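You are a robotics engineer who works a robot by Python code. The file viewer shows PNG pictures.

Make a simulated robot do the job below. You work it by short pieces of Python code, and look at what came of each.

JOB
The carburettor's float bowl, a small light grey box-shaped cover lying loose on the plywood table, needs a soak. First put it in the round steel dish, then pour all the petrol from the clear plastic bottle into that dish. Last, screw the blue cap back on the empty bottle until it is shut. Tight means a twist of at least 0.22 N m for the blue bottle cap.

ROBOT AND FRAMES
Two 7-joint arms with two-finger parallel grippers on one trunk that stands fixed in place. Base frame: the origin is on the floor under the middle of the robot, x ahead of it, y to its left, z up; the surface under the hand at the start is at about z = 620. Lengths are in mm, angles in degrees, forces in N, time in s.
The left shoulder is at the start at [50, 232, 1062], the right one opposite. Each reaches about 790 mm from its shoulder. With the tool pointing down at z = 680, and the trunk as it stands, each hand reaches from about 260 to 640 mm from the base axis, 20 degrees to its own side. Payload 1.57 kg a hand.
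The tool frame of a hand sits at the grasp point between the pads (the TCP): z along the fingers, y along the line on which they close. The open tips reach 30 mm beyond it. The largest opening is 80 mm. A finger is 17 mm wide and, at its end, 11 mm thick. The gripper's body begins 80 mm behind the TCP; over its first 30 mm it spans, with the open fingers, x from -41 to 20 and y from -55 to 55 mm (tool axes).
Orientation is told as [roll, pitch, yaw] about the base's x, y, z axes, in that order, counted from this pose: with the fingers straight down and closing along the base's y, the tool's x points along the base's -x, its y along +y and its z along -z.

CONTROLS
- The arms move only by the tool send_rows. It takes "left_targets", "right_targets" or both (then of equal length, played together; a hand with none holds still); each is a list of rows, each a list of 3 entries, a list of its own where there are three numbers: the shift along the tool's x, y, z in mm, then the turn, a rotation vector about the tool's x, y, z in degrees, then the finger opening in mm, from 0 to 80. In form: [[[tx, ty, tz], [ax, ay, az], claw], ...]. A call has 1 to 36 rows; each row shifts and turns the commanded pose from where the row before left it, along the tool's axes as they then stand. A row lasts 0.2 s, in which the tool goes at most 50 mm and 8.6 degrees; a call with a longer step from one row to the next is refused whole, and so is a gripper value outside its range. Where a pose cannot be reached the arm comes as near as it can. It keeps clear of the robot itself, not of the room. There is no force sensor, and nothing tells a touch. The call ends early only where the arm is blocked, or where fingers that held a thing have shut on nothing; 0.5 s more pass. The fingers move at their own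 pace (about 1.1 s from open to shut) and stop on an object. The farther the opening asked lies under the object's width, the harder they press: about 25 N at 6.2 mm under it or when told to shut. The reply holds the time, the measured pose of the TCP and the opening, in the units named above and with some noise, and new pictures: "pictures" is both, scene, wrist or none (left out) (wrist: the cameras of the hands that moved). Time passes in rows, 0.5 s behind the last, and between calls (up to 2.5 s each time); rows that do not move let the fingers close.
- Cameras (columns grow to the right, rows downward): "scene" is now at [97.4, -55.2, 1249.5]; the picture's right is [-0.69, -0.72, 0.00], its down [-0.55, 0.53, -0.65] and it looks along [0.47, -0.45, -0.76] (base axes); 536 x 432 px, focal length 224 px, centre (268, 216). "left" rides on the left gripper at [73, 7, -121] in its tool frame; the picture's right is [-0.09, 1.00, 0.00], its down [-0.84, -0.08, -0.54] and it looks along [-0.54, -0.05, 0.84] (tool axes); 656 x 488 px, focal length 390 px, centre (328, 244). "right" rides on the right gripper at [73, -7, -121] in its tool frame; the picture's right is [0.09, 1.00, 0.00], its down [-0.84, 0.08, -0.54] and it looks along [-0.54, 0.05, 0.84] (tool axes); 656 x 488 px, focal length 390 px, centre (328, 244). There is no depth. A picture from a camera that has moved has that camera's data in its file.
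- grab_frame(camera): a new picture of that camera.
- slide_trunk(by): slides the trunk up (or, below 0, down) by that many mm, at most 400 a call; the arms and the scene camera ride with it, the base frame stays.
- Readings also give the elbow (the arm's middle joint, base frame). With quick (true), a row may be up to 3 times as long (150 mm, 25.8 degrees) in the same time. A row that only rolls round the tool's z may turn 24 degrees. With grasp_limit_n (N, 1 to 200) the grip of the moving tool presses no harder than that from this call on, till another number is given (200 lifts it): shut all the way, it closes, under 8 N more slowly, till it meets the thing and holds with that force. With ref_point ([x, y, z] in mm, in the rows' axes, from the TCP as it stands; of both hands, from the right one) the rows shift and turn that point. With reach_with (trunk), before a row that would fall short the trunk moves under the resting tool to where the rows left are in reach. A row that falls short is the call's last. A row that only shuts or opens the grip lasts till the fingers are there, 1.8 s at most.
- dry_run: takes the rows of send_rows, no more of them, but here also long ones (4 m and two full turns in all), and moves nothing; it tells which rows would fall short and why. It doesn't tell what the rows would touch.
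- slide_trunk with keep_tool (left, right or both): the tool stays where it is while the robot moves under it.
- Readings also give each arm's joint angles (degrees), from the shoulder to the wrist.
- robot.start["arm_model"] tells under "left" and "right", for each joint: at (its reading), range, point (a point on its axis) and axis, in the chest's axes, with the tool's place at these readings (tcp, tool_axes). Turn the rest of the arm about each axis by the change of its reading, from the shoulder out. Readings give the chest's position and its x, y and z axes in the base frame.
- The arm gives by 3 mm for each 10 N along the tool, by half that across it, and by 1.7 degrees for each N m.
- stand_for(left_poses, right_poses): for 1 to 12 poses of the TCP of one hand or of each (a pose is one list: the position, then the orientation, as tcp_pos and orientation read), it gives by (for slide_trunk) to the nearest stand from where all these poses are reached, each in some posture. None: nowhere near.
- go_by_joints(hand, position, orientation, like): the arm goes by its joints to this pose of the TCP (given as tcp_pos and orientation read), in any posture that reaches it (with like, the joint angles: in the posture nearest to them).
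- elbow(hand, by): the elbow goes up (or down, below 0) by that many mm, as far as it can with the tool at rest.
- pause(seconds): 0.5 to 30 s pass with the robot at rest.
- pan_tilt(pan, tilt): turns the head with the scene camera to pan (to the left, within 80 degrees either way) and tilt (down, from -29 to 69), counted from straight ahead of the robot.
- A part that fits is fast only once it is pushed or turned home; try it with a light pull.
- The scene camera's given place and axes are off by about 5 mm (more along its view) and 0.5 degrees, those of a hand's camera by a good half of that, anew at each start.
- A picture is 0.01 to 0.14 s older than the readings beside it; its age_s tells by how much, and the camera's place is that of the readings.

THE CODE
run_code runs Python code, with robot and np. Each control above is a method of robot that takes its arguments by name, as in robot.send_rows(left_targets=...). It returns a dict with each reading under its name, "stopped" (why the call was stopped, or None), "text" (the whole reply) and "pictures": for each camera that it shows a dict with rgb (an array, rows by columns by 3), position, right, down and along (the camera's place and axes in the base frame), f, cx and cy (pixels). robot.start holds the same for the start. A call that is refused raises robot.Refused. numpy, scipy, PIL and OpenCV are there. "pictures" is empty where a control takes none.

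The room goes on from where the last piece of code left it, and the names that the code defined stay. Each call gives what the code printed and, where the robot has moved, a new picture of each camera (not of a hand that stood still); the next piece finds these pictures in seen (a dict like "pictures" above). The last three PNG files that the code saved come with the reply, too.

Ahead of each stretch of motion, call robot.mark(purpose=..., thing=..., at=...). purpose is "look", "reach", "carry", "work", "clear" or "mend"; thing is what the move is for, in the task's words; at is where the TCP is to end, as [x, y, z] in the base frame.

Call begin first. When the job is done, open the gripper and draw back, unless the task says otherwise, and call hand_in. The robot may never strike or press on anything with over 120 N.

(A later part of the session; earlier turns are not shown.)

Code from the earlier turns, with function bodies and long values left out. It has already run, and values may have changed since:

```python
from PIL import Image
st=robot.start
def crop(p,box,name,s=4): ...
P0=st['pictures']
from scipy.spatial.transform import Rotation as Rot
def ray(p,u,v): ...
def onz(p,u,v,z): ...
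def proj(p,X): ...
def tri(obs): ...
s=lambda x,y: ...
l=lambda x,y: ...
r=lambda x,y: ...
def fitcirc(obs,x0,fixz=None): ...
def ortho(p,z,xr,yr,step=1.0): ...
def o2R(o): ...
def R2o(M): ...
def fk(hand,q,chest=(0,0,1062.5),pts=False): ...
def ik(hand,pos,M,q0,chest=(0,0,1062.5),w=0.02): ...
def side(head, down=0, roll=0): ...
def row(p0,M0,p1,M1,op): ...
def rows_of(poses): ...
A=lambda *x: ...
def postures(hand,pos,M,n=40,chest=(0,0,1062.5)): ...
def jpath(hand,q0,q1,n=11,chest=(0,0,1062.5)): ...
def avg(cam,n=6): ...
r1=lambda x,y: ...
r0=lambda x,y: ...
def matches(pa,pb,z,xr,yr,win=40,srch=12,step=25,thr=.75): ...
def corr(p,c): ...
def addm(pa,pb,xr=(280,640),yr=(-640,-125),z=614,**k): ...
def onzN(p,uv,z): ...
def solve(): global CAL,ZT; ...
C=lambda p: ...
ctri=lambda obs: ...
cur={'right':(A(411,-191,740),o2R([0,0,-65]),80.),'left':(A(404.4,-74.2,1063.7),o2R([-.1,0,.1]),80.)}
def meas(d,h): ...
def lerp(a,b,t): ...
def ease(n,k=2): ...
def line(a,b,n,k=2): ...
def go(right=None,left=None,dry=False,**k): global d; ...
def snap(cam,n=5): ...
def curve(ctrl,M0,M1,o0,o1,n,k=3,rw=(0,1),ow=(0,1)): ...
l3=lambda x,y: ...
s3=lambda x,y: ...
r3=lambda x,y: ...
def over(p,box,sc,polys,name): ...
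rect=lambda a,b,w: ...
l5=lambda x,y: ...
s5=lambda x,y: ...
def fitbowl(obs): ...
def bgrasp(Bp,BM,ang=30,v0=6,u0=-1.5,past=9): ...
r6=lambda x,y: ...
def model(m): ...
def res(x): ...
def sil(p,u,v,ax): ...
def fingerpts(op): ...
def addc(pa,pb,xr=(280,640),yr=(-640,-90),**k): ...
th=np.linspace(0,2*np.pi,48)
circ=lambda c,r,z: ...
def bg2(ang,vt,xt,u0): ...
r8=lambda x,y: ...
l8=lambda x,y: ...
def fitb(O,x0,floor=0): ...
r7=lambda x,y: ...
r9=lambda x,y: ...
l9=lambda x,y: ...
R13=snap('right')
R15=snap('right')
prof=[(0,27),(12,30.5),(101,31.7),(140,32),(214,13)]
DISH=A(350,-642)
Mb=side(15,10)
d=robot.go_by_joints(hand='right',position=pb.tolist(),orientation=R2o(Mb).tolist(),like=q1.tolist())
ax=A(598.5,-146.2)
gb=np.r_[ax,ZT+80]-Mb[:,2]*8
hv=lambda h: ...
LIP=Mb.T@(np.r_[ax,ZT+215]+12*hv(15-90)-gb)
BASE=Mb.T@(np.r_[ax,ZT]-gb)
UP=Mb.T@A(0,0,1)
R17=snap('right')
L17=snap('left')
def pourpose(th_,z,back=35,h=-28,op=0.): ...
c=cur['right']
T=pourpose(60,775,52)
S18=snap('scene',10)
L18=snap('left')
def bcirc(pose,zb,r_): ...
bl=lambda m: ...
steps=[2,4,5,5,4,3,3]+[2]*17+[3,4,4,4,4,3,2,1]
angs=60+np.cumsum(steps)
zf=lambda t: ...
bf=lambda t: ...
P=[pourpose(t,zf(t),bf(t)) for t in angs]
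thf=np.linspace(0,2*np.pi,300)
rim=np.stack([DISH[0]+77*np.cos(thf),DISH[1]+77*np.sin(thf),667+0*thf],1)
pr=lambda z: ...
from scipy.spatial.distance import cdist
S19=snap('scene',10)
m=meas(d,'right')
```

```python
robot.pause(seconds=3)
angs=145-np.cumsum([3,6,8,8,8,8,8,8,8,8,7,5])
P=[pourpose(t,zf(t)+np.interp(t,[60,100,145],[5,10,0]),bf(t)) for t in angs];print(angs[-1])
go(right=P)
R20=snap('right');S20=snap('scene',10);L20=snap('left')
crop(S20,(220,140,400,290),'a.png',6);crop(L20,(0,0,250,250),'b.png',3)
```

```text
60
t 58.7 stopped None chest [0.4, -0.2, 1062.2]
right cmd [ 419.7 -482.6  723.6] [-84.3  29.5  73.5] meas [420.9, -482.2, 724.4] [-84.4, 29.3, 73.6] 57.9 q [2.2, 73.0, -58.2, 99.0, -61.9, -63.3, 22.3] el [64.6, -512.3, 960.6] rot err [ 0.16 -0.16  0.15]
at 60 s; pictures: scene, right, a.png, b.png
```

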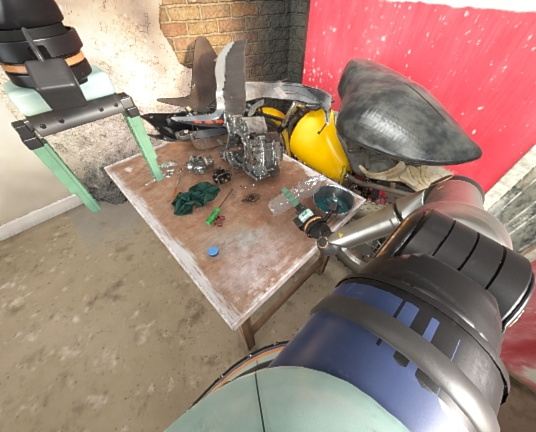

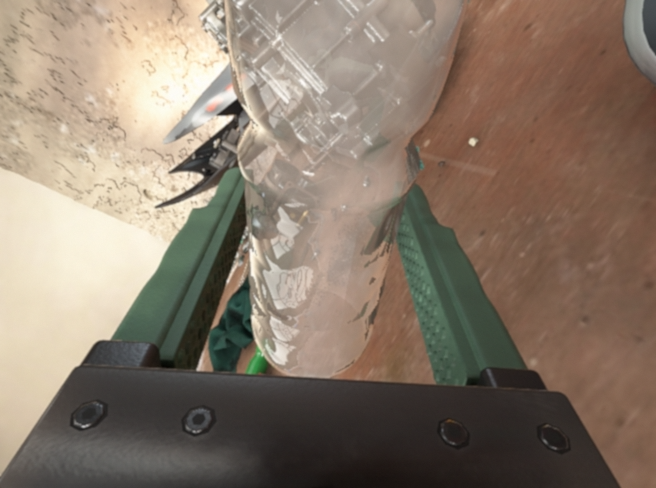

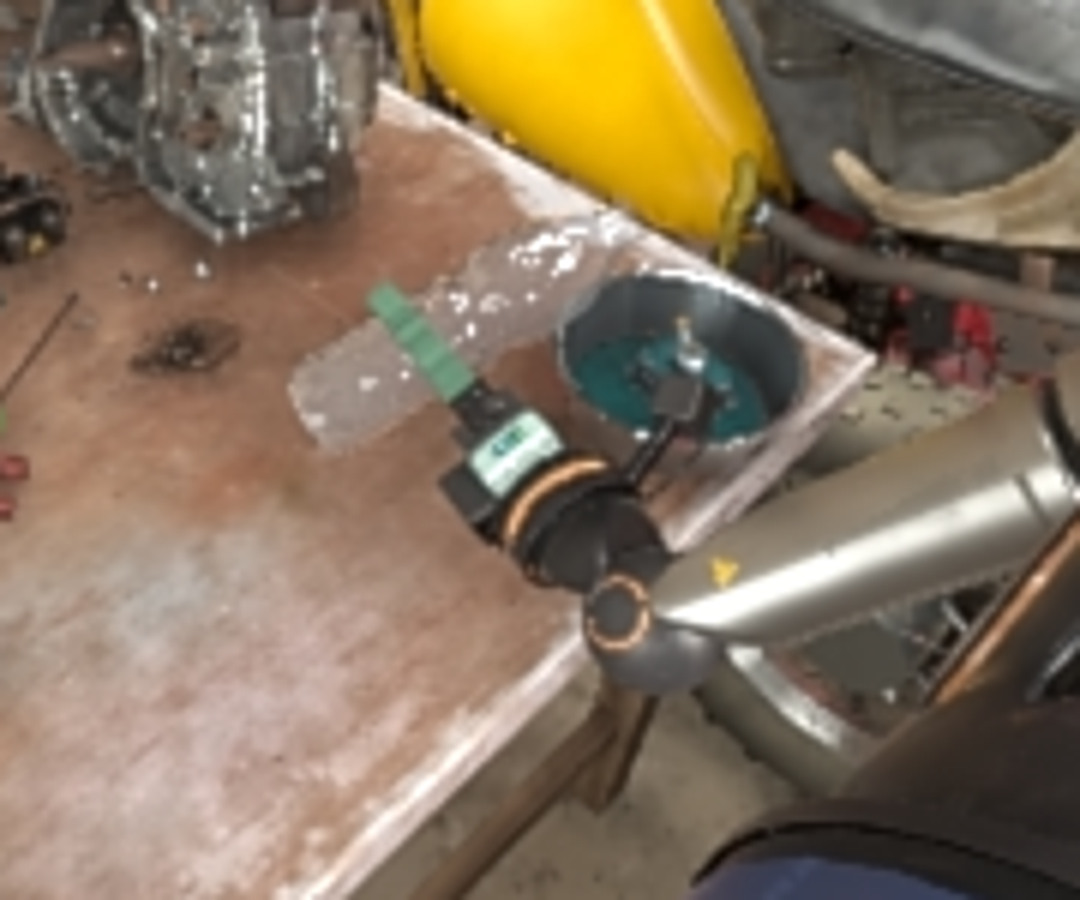

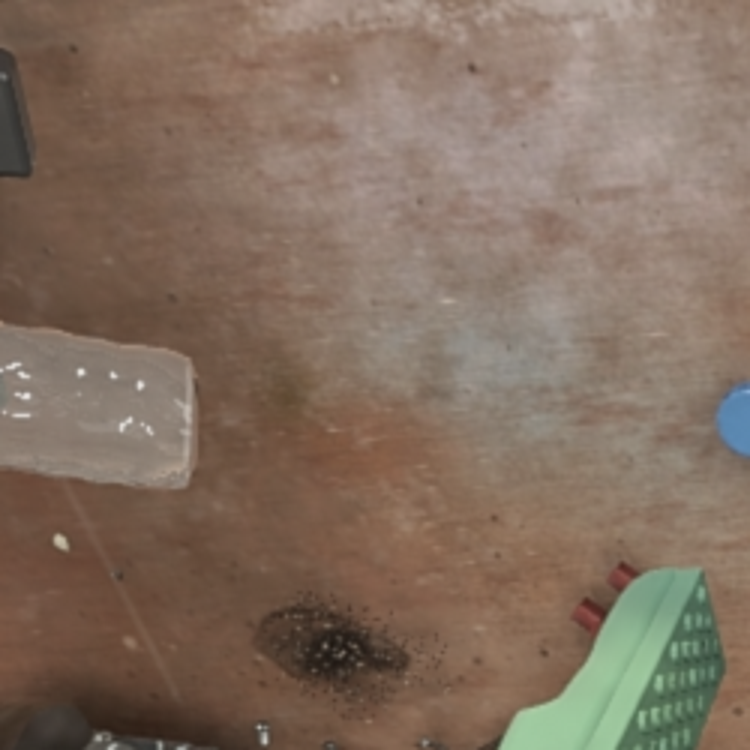

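```python
ax=A(586,-148);gb=np.r_[ax,ZT+79.8]-Mb[:,2]*8
c=cur['right']
P=curve([c[0],c[0]+[15,50,35],(520,-280,765),gb+[0,0,55],gb],c[1],Mb,0,0,18,k=5,rw=(0,.8))
print([round((p+M@BASE)[2]-30*np.sqrt(max(0,1-(M@UP)[2]**2))) for p,M,o in P])
go(right=P,dry=True)
Ml=side(-58,20);gl=np.r_[ax,ZT+80]-Ml[:,2]*8
print(robot.stand_for(left_poses=[gl.tolist()+R2o(Ml).tolist()],right_poses=[[586,-148,855,0,0,15]])['text'])
print(robot.stand_for(right_poses=[[586,-148,885,0,0,15],[498,-196,651,0,0,15]])['text'])
robot.mark(purpose='carry',thing='clear plastic bottle',at=gb.round(0).tolist())
go(right=P)
R21=snap('right');L21=snap('left')
Image.fromarray(np.concatenate([R17['rgb'][:400,200:480],R21['rgb'][:400,200:480]],1)).resize((1120,800)).save('a.png')
over(L21,(200,110,350,300),5,[circ(ax,r_,ZT+z) for z,r_ in prof[-2:]],'b.png')
```

```text
[659, 663, 667, 672, 676, 678, 678, 678, 677, 677, 677, 677, 674, 664, 649, 634, 624, 618]
right_targets 18 max 31.5 7.0
every row is in reach
by: None
by: 0.0
t 66.6 stopped None chest [0.4, -0.2, 1062.5]
right cmd [ 578.4 -150.   699.6] [   0.   80. -165.] meas [577.5, -152.2, 700.0] [0.8, 80.1, -164.1] 57.9 q [33.8, 35.3, -72.3, 81.8, -59.1, -34.0, -64.5] el [193.9, -387.2, 859.0] rot err [-0.11 -0.13  0.11]
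at 67 s; pictures: scene, right, a.png, b.png
```

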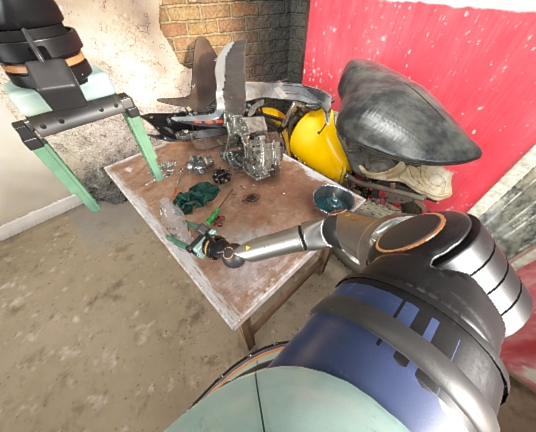

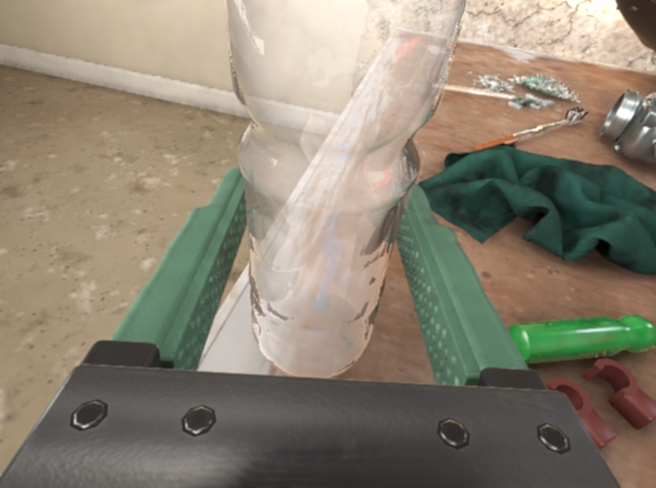

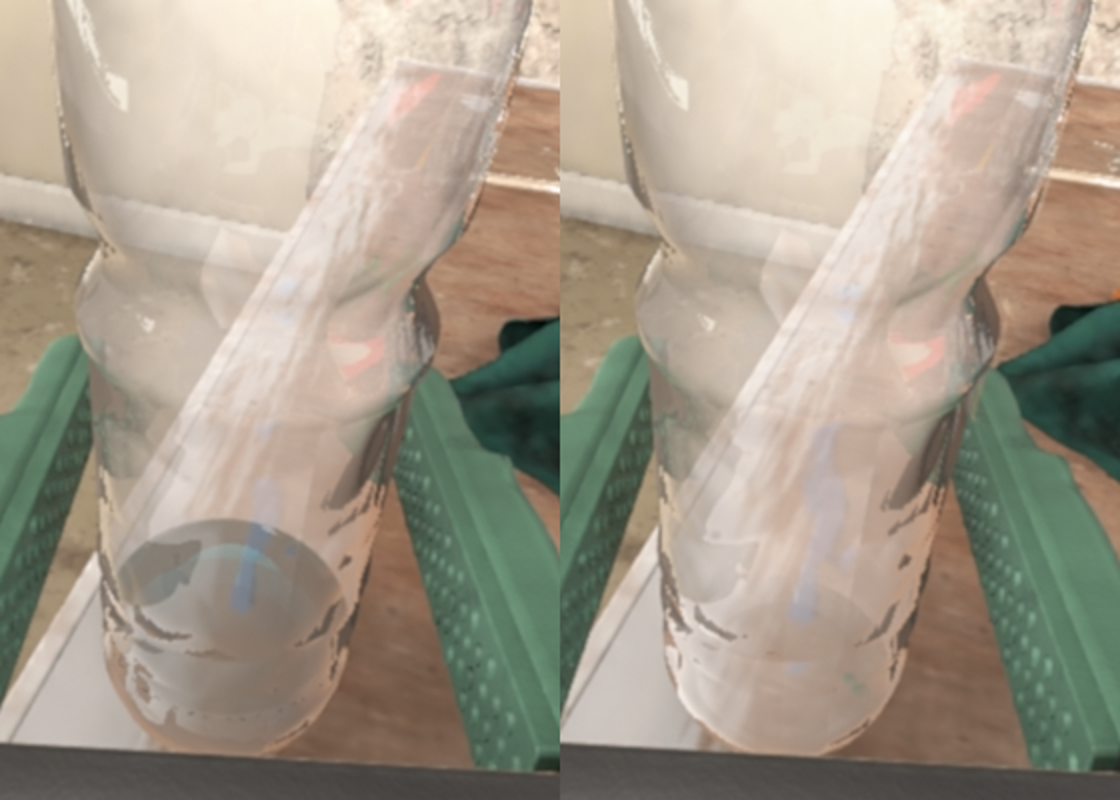

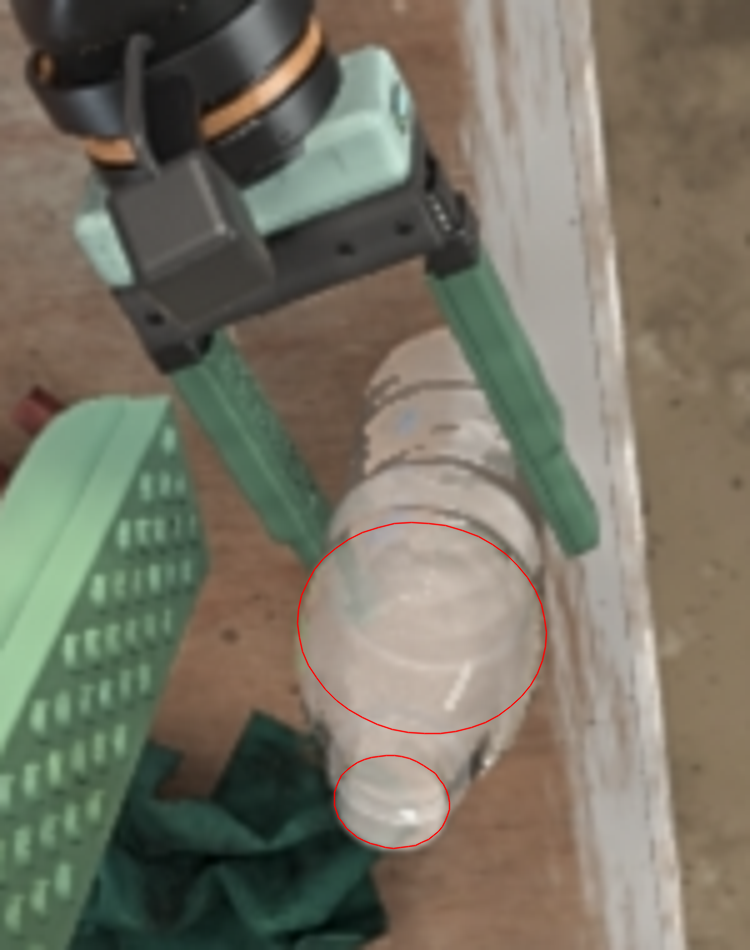

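```python
ax=A(585.2,-150)
for hd in(-58,-45,-35,-20):
    out=[]
    for dn in(10,20,30):
        for hz in(80,138):
            Ml=side(hd,dn);gl=np.r_[ax,ZT+hz]-Ml[:,2]*10
            out.append((dn,hz,robot.stand_for(left_poses=[gl.tolist()+R2o(Ml).tolist()])['by']))
    print(hd,out)
Ml=side(-45,20);gl=np.r_[ax,ZT+80]-Ml[:,2]*10
_=postures('left',gl,Ml,25)
```

```text
-58 [(10, 80, -200.0), (10, 138, -200.0), (20, 80, -200.0), (20, 138, -200.0), (30, 80, -200.0), (30, 138, -200.0)]
-45 [(10, 80, -200.0), (10, 138, -200.0), (20, 80, -200.0), (20, 138, -200.0), (30, 80, -200.0), (30, 138, -200.0)]
-35 [(10, 80, -200.0), (10, 138, -200.0), (20, 80, -200.0), (20, 138, -100.0), (30, 80, -200.0), (30, 138, -200.0)]
-20 [(10, 80, -200.0), (10, 138, -200.0), (20, 80, -200.0), (20, 138, -200.0), (30, 80, -200.0), (30, 138, -200.0)]
    [ 26. -23. -12.  52.  41. -24. 119.] elbow [184. 113. 828.] margin 0.0
    [  29.  -15.  -30.   52. -138.   18.  -43.] elbow [202. 147. 824.] margin 8.0
    [  40.   -4.  -61.   52. -164.    9.   18.] elbow [246. 194. 845.] margin 0.0
    [  42.   -3.  -65.   52.    7.   -9. -149.] elbow [252. 198. 850.] margin 20.0
    [  45.   -2.  -71.   52.   -6.   -9. -129.] elbow [261. 203. 858.] margin 21.0
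    [ 49.  -1. -81.  52. 156.  10.  79.] elbow [274. 208. 872.] margin 8.0
    [ 57.  -1. -97.  52. 141.  14. 110.] elbow [294. 209. 898.] margin 22.0
at 71 s; pictures: scene
```

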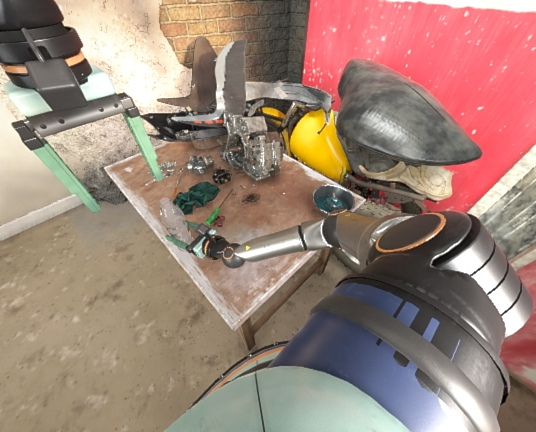

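```python
for hd in(58,45):
    Mm=side(hd,20);gm=A(585,150,ZT+80)-Mm[:,2]*10
    print('mirror',hd,robot.stand_for(right_poses=[gm.tolist()+R2o(Mm).tolist()])['by'])
Ml=side(-45,10);gl=np.r_[ax,ZT+80]-Ml[:,2]*10
cur['left']=meas(d,'left')
go(left=[(gl-Ml[:,2]*150,Ml,80.),(gl,Ml,80.)],dry=True)
for hd,dn,hz in[(-45,10,80),(-45,20,80),(-35,10,80)]:
    Ml=side(hd,dn);gl=np.r_[ax,ZT+hz]-Ml[:,2]*10
    print(hd,dn,hz,robot.stand_for(left_poses=[gl.tolist()+R2o(Ml).tolist()],right_poses=[[585,-150,850,0,0,15]])['text'])
```

```text
mirror 58 -200.0
mirror 45 -200.0
left_targets 2 max 345.0 145.8
left hand would fall short: row 2 (row 2: the arm would meet the robot's body; short by 21.0 mm and 0.0 degrees; another posture of the arm reaches the last pose; with reach_with the robot looks for a place from which the rows are in reach)
-45 10 80 by: -100.0
-45 20 80 by: -100.0
-35 10 80 by: -100.0
at 74 s; pictures: scene
```

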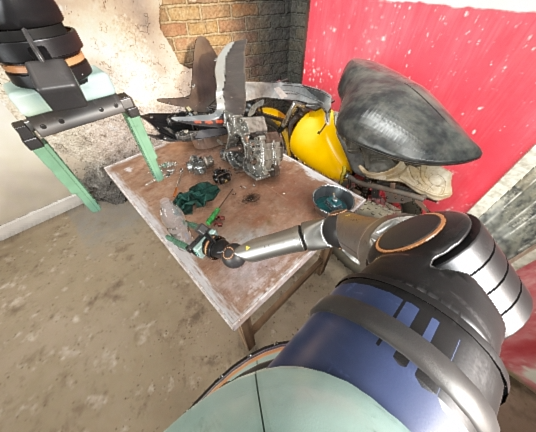

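```python
CAP=A(498.3,-196.5)
c=cur['right'];qn=np.array(d['right_joint angles'])
def handpts(op):
    b=[(x,y,z) for x in(-41,-10,20) for y in(-55,-25,0,25,55) for z in(-80,-110)]+[(40*np.cos(t),45*np.sin(t),z) for t in th[::4] for z in(-125,-160,-210,-245)]+[(79+x,-7+y,-131+z) for x in(-25,25) for y in(-23,23) for z in(-22,22)]
    return np.vstack([fingerpts(op),b])
def clr(p,M,op=80):
    X=p+handpts(op)@M.T;zb=X[:,2]-ZT
    return np.hypot(np.maximum(0,np.linalg.norm(X[:,:2]-ax,axis=1)-pr(np.minimum(zb,215))),np.maximum(0,zb-215)).min(),X[:,2].min()
for back,upz in[(110,40),(140,50),(170,50)]:
    pw=c[0]-Mb[:,2]*back+[0,0,upz-back*.17]
    qw,e=ik('right',pw,Mb,qn)
    for pc_ in (A(490,-199,715),A(470,-204,720)):
        q1,e=ik('right',pc_,o2R([0,0,15]),[65,35,-85,85,-105,78,-155])
        cl=[clr(*fk('right',qw+(q1-qw)*t)) for t in np.linspace(0,1,41)]
        print(back,pw.round(0),qw.round(0),pc_,q1.round(0),np.min(cl,0).round(0),np.argmin(cl,0))
print(clr(np.r_[CAP,651],o2R([0,0,15]),50))
jpath('right',qw,q1)
```

```text
110 [ 474. -178.  740.] [ 25.  53. -74. 110. -55. -46. -71.] [ 490. -199.  715.] [  69.   36.  -84.   82. -106.   81. -148.] [ 18. 640.] [ 6 30]
110 [ 474. -178.  740.] [ 25.  53. -74. 110. -55. -46. -71.] [ 470. -204.  720.] [  68.   40.  -84.   89. -107.   82. -146.] [ 21. 647.] [ 5 30]
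140 [ 445. -186.  750.] [ 23.  57. -75. 117. -57. -49. -71.] [ 490. -199.  715.] [  69.   36.  -84.   82. -106.   81. -148.] [ 37. 638.] [40 30]
140 [ 445. -186.  750.] [ 23.  57. -75. 117. -57. -49. -71.] [ 470. -204.  720.] [  68.   40.  -84.   89. -107.   82. -146.] [ 45. 645.] [ 6 30]
170 [ 417. -193.  750.] [ 20.  61. -76. 120. -61. -52. -69.] [ 490. -199.  715.] [  69.   36.  -84.   82. -106.   81. -148.] [ 37. 631.] [40 29]
170 [ 417. -193.  750.] [ 20.  61. -76. 120. -61. -52. -69.] [ 470. -204.  720.] [  68.   40.  -84.   89. -107.   82. -146.] [ 60. 640.] [39 29]
(np.float64(23.034352298376447), np.float64(621.0))
0.0 tcp [ 417. -193.  750.] z [ 0.95  0.25 -0.17] cam [ 314. -221.  843.] wr [ 217. -247.  787.] el [ 108. -479.  912.]
0.1 tcp [ 427. -147.  756.] z [ 0.87  0.46 -0.15] cam [ 325. -185.  845.] wr [ 244. -244.  788.] el [ 124. -473.  909.]
0.2 tcp [ 429. -108.  756.] z [ 0.76  0.63 -0.17] cam [ 329. -155.  843.] wr [ 271. -240.  793.] el [ 141. -467.  909.]
0.3 tcp [427. -78. 751.] z [ 0.61  0.76 -0.23] cam [ 328. -132.  836.] wr [ 298. -237.  800.] el [ 158. -460.  910.]
0.4 tcp [422. -60. 739.] z [ 0.46  0.82 -0.34] cam [ 326. -119.  825.] wr [ 325. -233.  810.] el [ 176. -453.  913.]
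0.5 tcp [419. -56. 724.] z [ 0.32  0.82 -0.47] cam [ 327. -117.  812.] wr [ 352. -228.  823.] el [ 193. -446.  918.]
0.6 tcp [421. -65. 708.] z [ 0.2   0.76 -0.62] cam [ 333. -125.  801.] wr [ 378. -224.  839.] el [ 211. -438.  926.]
0.7 tcp [427. -87. 696.] z [ 0.11  0.63 -0.77] cam [ 343. -144.  795.] wr [ 403. -219.  858.] el [ 228. -431.  935.]
0.8 tcp [ 439. -119.  692.] z [ 0.06  0.45 -0.89] cam [ 359. -168.  798.] wr [ 427. -214.  879.] el [ 244. -422.  947.]
0.9 tcp [ 454. -159.  699.] z [ 0.02  0.24 -0.97] cam [ 379. -196.  813.] wr [ 450. -209.  903.] el [ 259. -414.  960.]
1.0 tcp [ 470. -204.  720.] z [-0.  0. -1.] cam [ 399. -223.  841.] wr [ 470. -204.  930.] el [ 273. -405.  976.]
at 74 s; pictures: none, as the robot has not moved
```

```python
c=cur['right'];pw=c[0]-Mb[:,2]*140+[0,0,32]
robot.mark(purpose='clear',thing='clear plastic bottle',at=pw.round(0).tolist())
P=[(c[0],Mb,80.)]+curve([c[0],c[0]-Mb[:,2]*80,pw],Mb,Mb,80,80,6,k=2)
go(right=P)
R22=snap('right');L22=snap('left')
qw=np.array(d['right_joint angles']);pc_=A(482,-201,733);Mc=o2R([0,0,18])
q1,e=ik('right',pc_,Mc,[68,38,-84,88,-105,82,-150])
cl=[clr(*fk('right',qw+(q1-qw)*t)) for t in np.linspace(0,1,41)];print(q1.round(0),np.min(cl,0))
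assert np.min(cl,0)[0]>30 and np.min(cl,0)[1]>648
robot.mark(purpose='reach',thing='blue cap',at=[498,-196,651])
d=robot.go_by_joints(hand='right',position=pc_.tolist(),orientation=[0,0,18],like=q1.tolist());print(d['text'])
cur['right']=(pc_,Mc,80.)
R23=snap('right');L23=snap('left')
over(R22,(228,0,428,400),3,[circ(ax,r_,ZT+z) for z,r_ in prof]+[circ(CAP,16.1,632.8)],'a.png')
over(R23,(228,100,428,400),4,[circ(ax,r_,ZT+z) for z,r_ in prof[:3]]+[circ(CAP,16.1,632.8)],'b.png')
```

```text
t 76.2 stopped None chest [0.4, -0.2, 1062.5]
right cmd [ 445.2 -185.7  756. ] [  -0.   80. -165.] meas [445.2, -186.3, 755.9] [1.3, 80.0, -163.8] 80.1 q [21.2, 57.6, -72.4, 118.0, -55.9, -48.2, -73.0] el [120.0, -471.4, 900.4] rot err [-0.22 -0.06 -0.08]
[  70.   38.  -83.   87. -105.   83. -150.] [ 43.81696833 654.32928986]
clock: 80.3
left_tcp_pos: [402.9, -74.2, 1062.0]
left_orientation: [-0.1, 0.0, 0.1]
left_opening: 79.9
left_joint angles: [117.0, -5.6, -84.1, 63.6, -66.8, 104.1, -106.4]
left_elbow: [307.0, 183.2, 1196.7]
right_tcp_pos: [482.1, -201.6, 731.8]
right_orientation: [-0.1, 0.1, 18.1]
right_opening: 80.1
right_joint angles: [70.3, 38.3, -83.6, 86.5, -105.0, 83.3, -149.9]
right_elbow: [279.4, -397.0, 981.9]
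trunk travel left (down, up): [-231.0, 212.0]
chest position: [0.5, -0.2, 1062.1]
chest axes: [[1.0, 0.0, -0.0001], [0.0, 1.0, -0.0001], [0.0001, 0.0001, 1.0]]
head pan, tilt: [-43.9, 49.7]
at 81 s; pictures: scene, right, a.png, b.png
```

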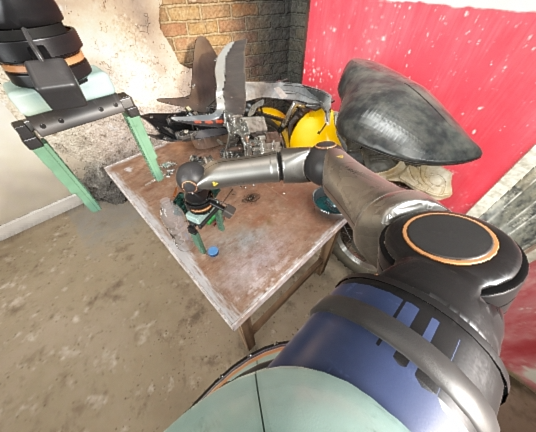

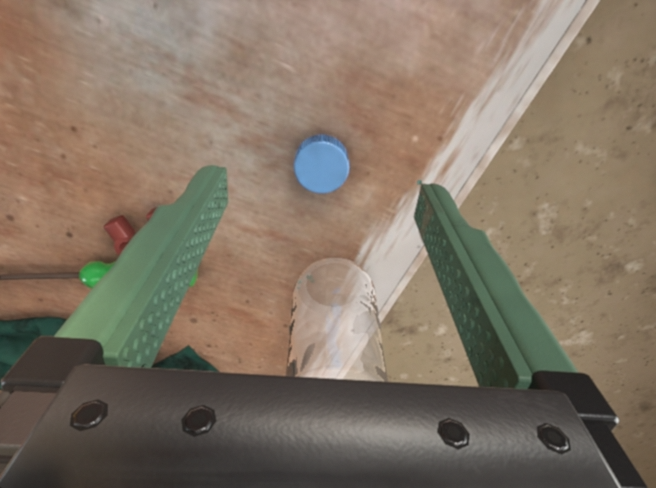

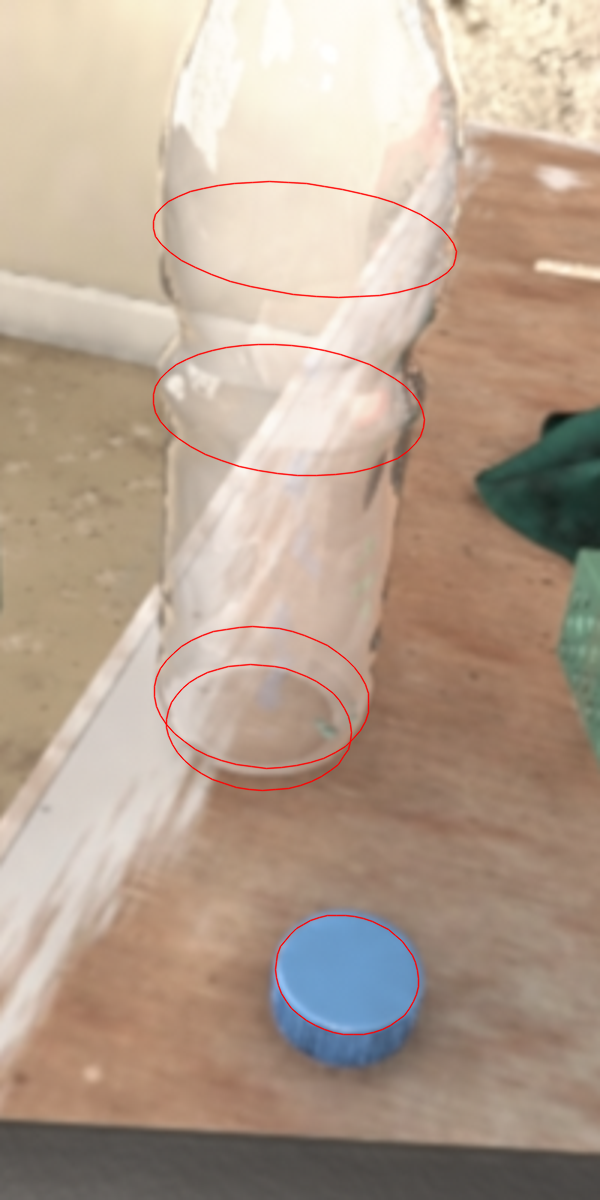

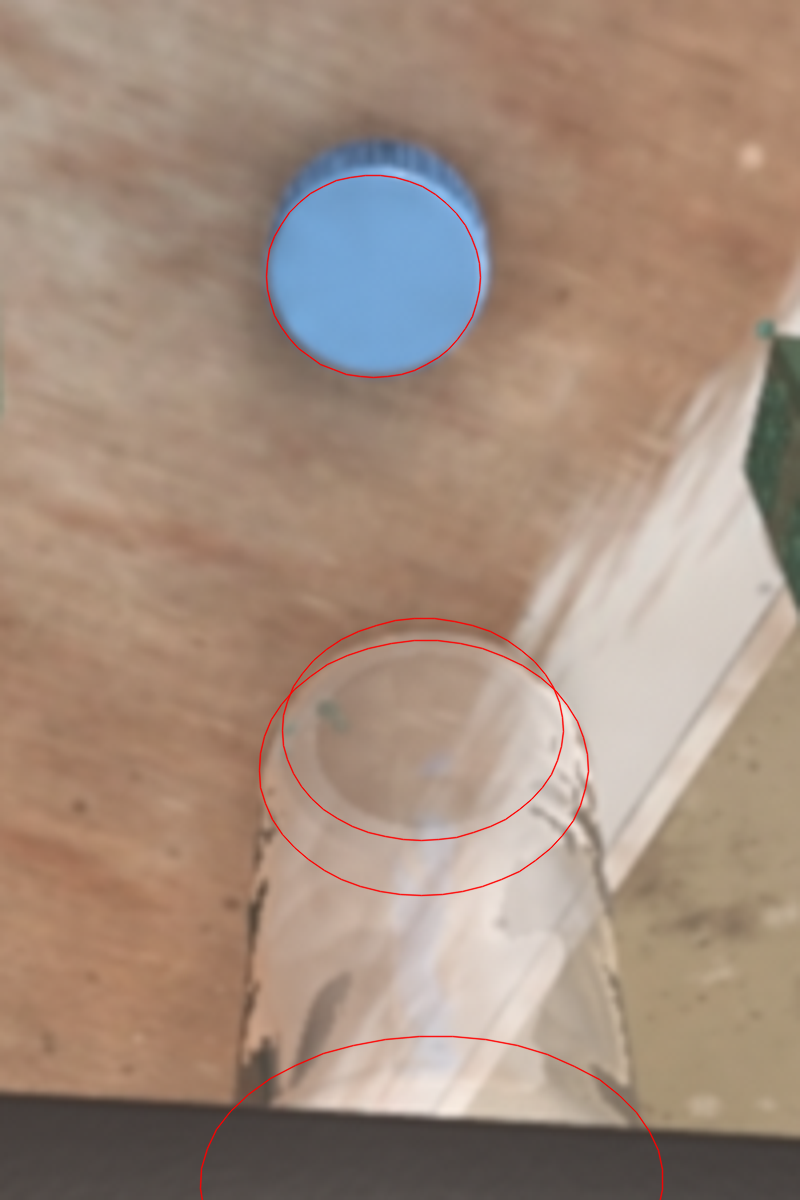

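```python
CAP=A(497.8,-196.0)
c=cur['right'];G=(np.r_[CAP,651.3],Mc,52.)
P=curve([c[0],np.r_[CAP,690],G[0]],Mc,Mc,80,52,6,k=3,ow=(0,.3))
go(right=P+[(G[0],Mc,0.)],grasp_limit_n=15)
R24=snap('right');m=meas(d,'right')
over(R24,(250,130,400,270),7,[circ(CAP,16.7,632.8),circ(CAP,16.7,ZT)],'a.png')
```

```text
t 86.1 stopped None chest [0.4, -0.2, 1062.1]
right cmd [ 497.8 -196.   651.3] [ 0.  0. 18.] meas [496.1, -197.8, 652.5] [-0.1, 0.1, 17.9] 32.1 q [63.9, 31.3, -86.4, 72.4, -108.7, 73.9, -154.9] el [284.1, -365.2, 945.4] rot err [-0.13  0.06 -0.1 ]
at 86 s; pictures: scene, right, a.png
```

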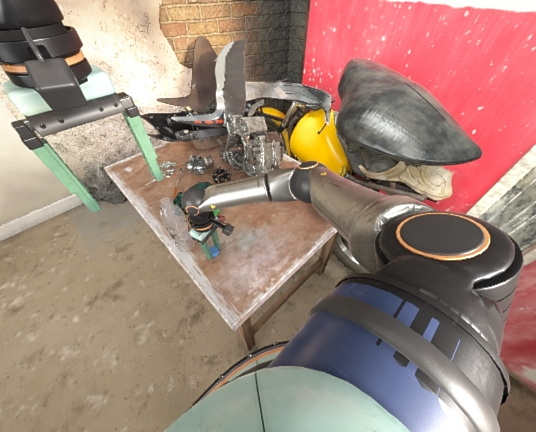

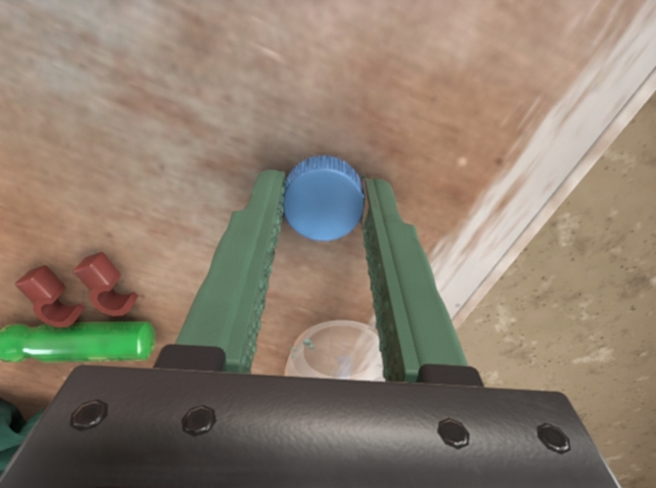

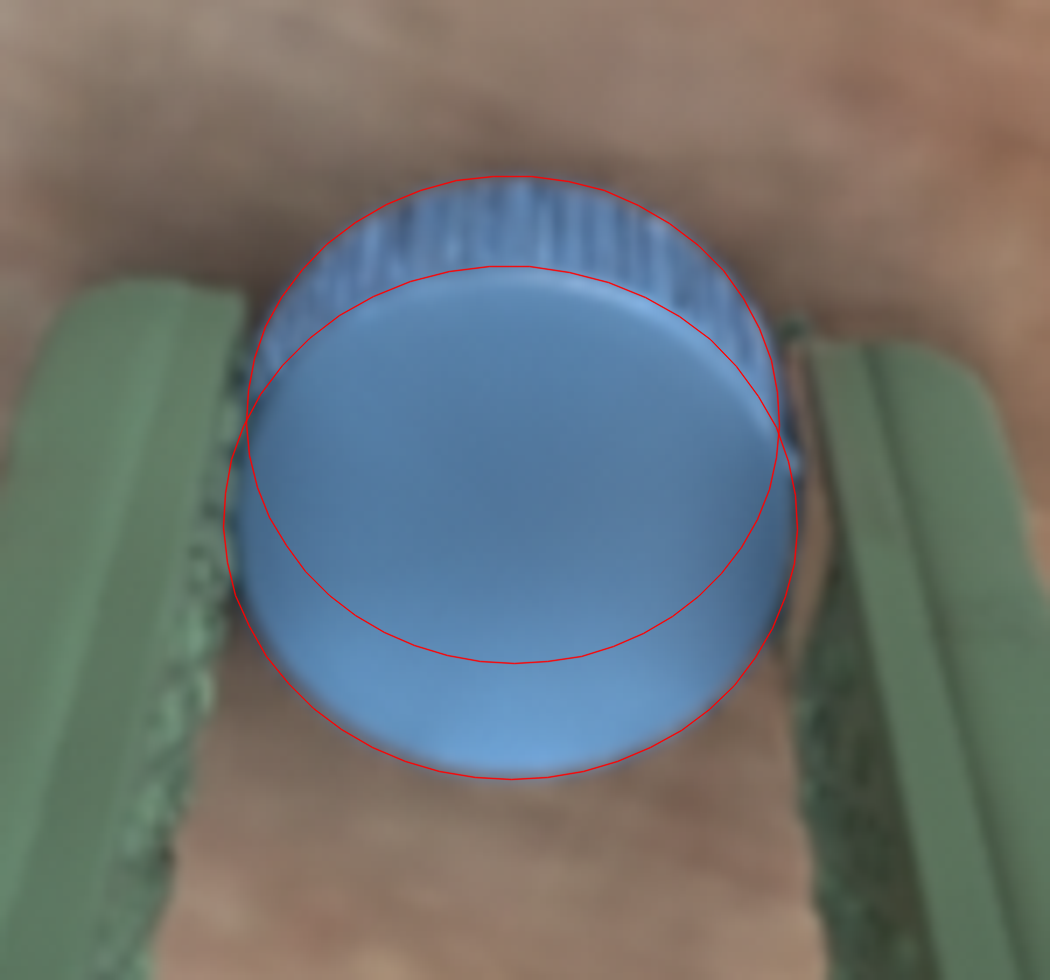

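```python
def camT(p):return np.array(p['position']),np.stack([p['right'],p['down'],p['along']],1)
MOUNT={}
for h in('right','left'):
    tp,M,_=meas(st,h);o,B=camT(P0[h]);MOUNT[h]=(M.T@(o-tp),M.T@B)
def toolpose(p):
    o,B=camT(p);t,Q=MOUNT[p['cam']];M=Rot.from_matrix(B@Q.T).as_matrix();return o-M@t,M
tp,tM=toolpose(R24);print(MOUNT['right'][0],tp.round(1),R2o(tM).round(2))
k=np.array([(236,560),(260,400),(340,318),(430,280),(515,272),(620,288),(710,340),(775,420),(802,530),(770,650),(690,735),(600,772),(515,781),(400,760),(310,705),(255,630)])/7+[250,130]
kb=np.array([(270,330),(320,255),(400,200),(515,175),(620,195),(700,245),(760,325)])/7+[250,130]
ct=fitcirc([(C(R24),k)],[498,-196,632,16.7],632.8);cb=fitcirc([(C(R24),kb)],[498,-196,632,16.7],ZT);print(ct,cb)
CT=tM.T@(A(*ct[0][:2],632.8)-tp);print('cap top in tool',CT.round(2))
ql=np.array(d['left_joint angles'])
for hd,dn in[(-55,10),(-55,15)]:
    Ml=side(hd,dn);gl=np.r_[ax,ZT+80]-Ml[:,2]*10;plp=gl-Ml[:,2]*130+[0,0,40]
    print(hd,dn,plp.round(0));_=postures('left',plp,Ml,15)
    print(' grasp');_=postures('left',gl,Ml,15)
```

```text
[  73.6          -6.98793164 -121.51238131] [ 497.3 -196.2  652.5] [-0.08  0.02 17.94]
(array([ 497.9, -195.6,  632. ,   16.7]), np.float64(0.31542007086865353)) (array([ 497.5, -195.8,  634.4,   16.5]), np.float64(0.04031065549269301))
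cap top in tool [-0.76  0.36 19.65]
-55 10 [506. -37. 763.]
    [  7. -21.   3.  90.  54. -59. 102.] elbow [102. 127. 792.] margin 2.0
    [   7.  -13.   -6.   90. -121.   52.  -72.] elbow [104. 166. 780.] margin 10.0
    [  10.    1.  -20.   90. -114.   39.  -63.] elbow [120. 229. 776.] margin 24.0
    [ 15.  11. -33.  90.  72. -28. 125.] elbow [142. 279. 786.] margin 34.0
    [  19.   17.  -41.   90. -106.   21.  -50.] elbow [160. 305. 798.] margin 40.0
    [  80.   21. -131.   90.  -67.  -39.  -25.] elbow [ 324.  324. 1001.] margin 16.0
    [  32.   26.  -62.   90. -111.    6.  -29.] elbow [204. 348. 839.] margin 49.0
    [  38.   29.  -70.   90.    6.   -2. -140.] elbow [220. 357. 856.] margin 32.0
    [  61.   30. -102.   90.  -75.  -20.  -39.] elbow [278. 362. 929.] margin 45.0
 grasp
    [  32.  -23.    2.   36. -103.   36. -107.] elbow [212. 118. 844.] margin 0.0
    [  34.  -15.  -24.   36.  -77.   28. -107.] elbow [223. 149. 838.] margin 8.0
    [  67.  -11. -143.   36.  -76.  -37.   10.] elbow [307. 164. 935.] margin 4.0
    [  38.   -9.  -47.   36.  -46.   21. -116.] elbow [241. 174. 845.] margin 14.0
    [  60.   -6. -118.   36. -102.  -28.    9.] elbow [299. 186. 910.] margin 17.0
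    [  44.   -5.  -66.   36.   -8.   18. -134.] elbow [258. 188. 858.] margin 18.0
    [  49.   -4.  -81.   36.   22.   18. -150.] elbow [271. 194. 871.] margin 19.0
-55 15 [508. -39. 775.]
    [  8. -21.   0.  93.  45. -62. 112.] elbow [108. 127. 793.] margin 2.0
    [   9.  -12.   -8.   93. -131.   55.  -61.] elbow [112. 166. 782.] margin 11.0
    [ 21.  16. -40.  93.  58. -29. 147.] elbow [167. 301. 800.] margin 25.0
    [  27.   22.  -50.   93. -124.   22.  -22.] elbow [188. 328. 820.] margin 40.0
    [ 30.  24. -55.  93.  53. -18. 165.] elbow [199. 338. 831.] margin 7.0
    [  49.   31.  -82.   93.   -6.   -9. -117.] elbow [251. 367. 894.] margin 51.0
    [ 61.  31. -97.  93. -44. -14. -70.] elbow [277. 368. 932.] margin 50.0
 grasp
    [  32.  -18.  -16.   42. -105.   30.  -89.] elbow [214. 137. 836.] margin 5.0
    [  72.  -12. -147.   42.  -69.  -33.    8.] elbow [317. 163. 958.] margin 0.0
    [ 35. -11. -36.  42. -85.  22. -87.] elbow [230. 166. 838.] margin 12.0
    [ 36. -10. -38.  42.  98. -21.  92.] elbow [232. 170. 839.] margin 13.0
    [ 41.  -5. -55.  42. 122. -15.  85.] elbow [249. 188. 849.] margin 18.0
    [ 42.  -5. -58.  42. -52.  14. -98.] elbow [253. 191. 852.] margin 18.0
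at 86 s; pictures: none, as the robot has not moved
```

```python
Ml=side(-50,12);gl=np.r_[ax,ZT+80]-Ml[:,2]*10;plp=gl-Ml[:,2]*135+[0,0,75]
cl_=toolpose(snap('left'));cur['left']=(cl_[0],cl_[1],80.)
n=22
PL=curve([cur['left'][0],(440,40,960),plp],cur['left'][1],Ml,80,80,n,k=3)
c=cur['right'];up_=A(545,-167,900)
PR=curve([c[0],c[0]+[0,0,120],c[0]+[0,0,245],up_],Mc,Mc,0,0,n,k=5)
go(right=PR,left=PL,dry=True)
qL=ql.copy();qR=np.array(d['right_joint angles'])
def seg(a,b):return a+np.linspace(0,1,15)[:,None]*(b-a)
for a,b in zip(PL+[(gl,Ml,80)],PR+[PR[-1]]):
    qL,e=ik('left',a[0],a[1],qL);qR,e2=ik('right',b[0],b[1],qR)
    XL=a[0]+handpts(80)@a[1].T;XR=b[0]+handpts(33)@b[1].T
    JL=fk('left',qL,pts=True)[2];JR=fk('right',qR,pts=True)[2]
    print(qL.round(0),round(e,1),'hands',cdist(XL,XR).min().round(),'Lhand-Rarm',cdist(XL,seg(JR[3],JR[5])).min().round(),'L-bottle',round(clr(a[0],a[1])[0]),'R-bottle',round(clr(b[0],b[1],33)[0]),qR.round(0)[[3,5,6]])
```

```text
right_targets 22 max 16.5 0.0
left_targets 22 max 15.8 7.4
every row is in reach
[ 116.   -4.  -84.   65.  -66.  103. -105.] 0.0 hands 149.0 Lhand-Rarm 190.0 L-bottle 254 R-bottle 25 [  72.   74. -155.]
[ 115.   -1.  -84.   68.  -66.  101. -102.] 0.0 hands 141.0 Lhand-Rarm 186.0 L-bottle 249 R-bottle 25 [  73.   75. -155.]
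[113.   2. -83.  71. -65.  98. -98.] 0.0 hands 130.0 Lhand-Rarm 179.0 L-bottle 243 R-bottle 25 [  74.   76. -154.]
[110.   8. -83.  76. -65.  93. -93.] 0.0 hands 117.0 Lhand-Rarm 170.0 L-bottle 233 R-bottle 25 [  76.   77. -154.]
[108.  13. -83.  81. -65.  89. -88.] 0.0 hands 102.0 Lhand-Rarm 158.0 L-bottle 223 R-bottle 26 [  78.   78. -153.]
[105.  17. -83.  85. -65.  84. -84.] 0.0 hands 90.0 Lhand-Rarm 146.0 L-bottle 213 R-bottle 29 [  79.   80. -153.]
[102.  22. -83.  89. -65.  78. -80.] 0.0 hands 85.0 Lhand-Rarm 138.0 L-bottle 203 R-bottle 36 [  81.   82. -152.]
[ 99.  26. -83.  92. -66.  73. -76.] 0.0 hands 86.0 Lhand-Rarm 133.0 L-bottle 192 R-bottle 41 [  82.   84. -152.]
[ 95.  30. -83.  96. -67.  67. -72.] 0.0 hands 89.0 Lhand-Rarm 134.0 L-bottle 182 R-bottle 43 [  84.   86. -151.]
[ 92.  33. -83.  98. -69.  61. -69.] 0.0 hands 97.0 Lhand-Rarm 141.0 L-bottle 172 R-bottle 48 [  84.   88. -151.]
[ 89.  36. -84. 101. -70.  54. -65.] 0.0 hands 96.0 Lhand-Rarm 153.0 L-bottle 162 R-bottle 57 [  85.   90. -150.]
[ 85.  38. -85. 103. -73.  47. -61.] 0.0 hands 87.0 Lhand-Rarm 170.0 L-bottle 153 R-bottle 59 [  86.   91. -150.]
[ 82.  40. -86. 104. -75.  40. -56.] 0.0 hands 89.0 Lhand-Rarm 190.0 L-bottle 144 R-bottle 62 [  86.   93. -150.]
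[ 79.  41. -87. 106. -79.  32. -50.] 0.0 hands 92.0 Lhand-Rarm 213.0 L-bottle 136 R-bottle 70 [  86.   95. -150.]
[ 76.  42. -89. 107. -85.  25. -42.] 0.0 hands 103.0 Lhand-Rarm 233.0 L-bottle 129 R-bottle 71 [  86.   97. -150.]
[ 72.  42. -89. 107. -97.  19. -29.] 0.0 hands 119.0 Lhand-Rarm 242.0 L-bottle 122 R-bottle 68 [  84.   99. -150.]
[  61.   40.  -80.  107. -114.   19.  -15.] 0.0 hands 112.0 Lhand-Rarm 253.0 L-bottle 116 R-bottle 62 [  81.  100. -151.]
[  49.   37.  -71.  106. -127.   20.   -6.] 0.0 hands 104.0 Lhand-Rarm 264.0 L-bottle 112 R-bottle 56 [  78.  100. -152.]
[  38.   32.  -62.  105. -138.   21.    0.] 0.0 hands 98.0 Lhand-Rarm 272.0 L-bottle 108 R-bottle 50 [  74.  101. -154.]
[  31.   28.  -56.  104. -145.   22.    4.] 0.0 hands 96.0 Lhand-Rarm 277.0 L-bottle 101 R-bottle 47 [  71.  101. -155.]
[  27.   25.  -53.  102. -150.   22.    5.] 0.0 hands 95.0 Lhand-Rarm 280.0 L-bottle 95 R-bottle 44 [  69.  101. -155.]
[  25.   23.  -51.  102. -152.   22.    6.] 0.0 hands 94.0 Lhand-Rarm 282.0 L-bottle 93 R-bottle 43 [  69.  100. -156.]
[  44.   -3.  -72.   43. -153.   -9.   16.] 0.0 hands 74.0 Lhand-Rarm 297.0 L-bottle 8 R-bottle 43 [  69.  100. -156.]
at 89 s; pictures: scene
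```

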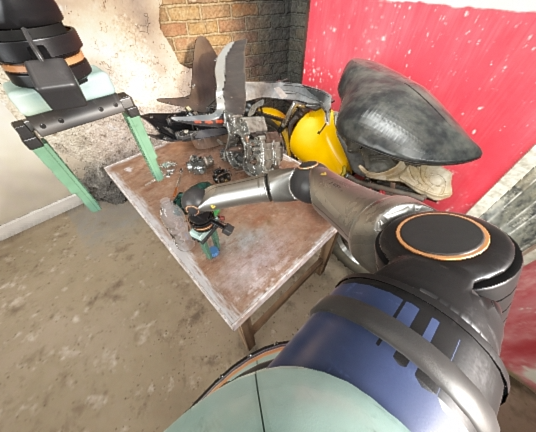

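```python
go(right=PR+[PR[-1]]*2,left=PL+[(gl-Ml[:,2]*70,Ml,80.),(gl,Ml,80.)],dry=True)
robot.mark(purpose='carry',thing='blue cap',at=[585,-150,860])
go(right=PR,left=PL)
R25=snap('right');L25=snap('left')
pl=[circ(ax,r_,ZT+z) for z,r_ in prof[1:]]
over(L25,(200,0,460,400),3,pl,'a.png');over(R25,(230,60,430,330),4,pl[-1:],'b.png')
```

```text
right_targets 24 max 16.5 0.0
left_targets 24 max 109.0 7.4
every row is in reach
t 96.7 stopped None chest [-1.7, -0.0, 1062.7]
right cmd [ 545. -167.  900.] [ 0.  0. 18.] meas [545.9, -166.8, 900.5] [-0.2, 0.1, 18.0] 32.4 q [88.6, 25.5, -77.8, 68.5, -95.6, 100.5, -155.5] el [323.7, -337.7, 1060.6] rot err [-0.22  0.03  0.  ]
left cmd [494.  -41.4 803.6] [ -0.  78. 130.] meas [494.1, -40.1, 802.5] [0.1, 77.9, 130.2] 79.9 q [25.8, 23.7, -51.9, 102.0, -153.4, 21.2, 8.5] el [179.6, 335.8, 819.7] rot err [0.06 0.08 0.1 ]
at 97 s; pictures: scene, right, left, a.png, b.png
```

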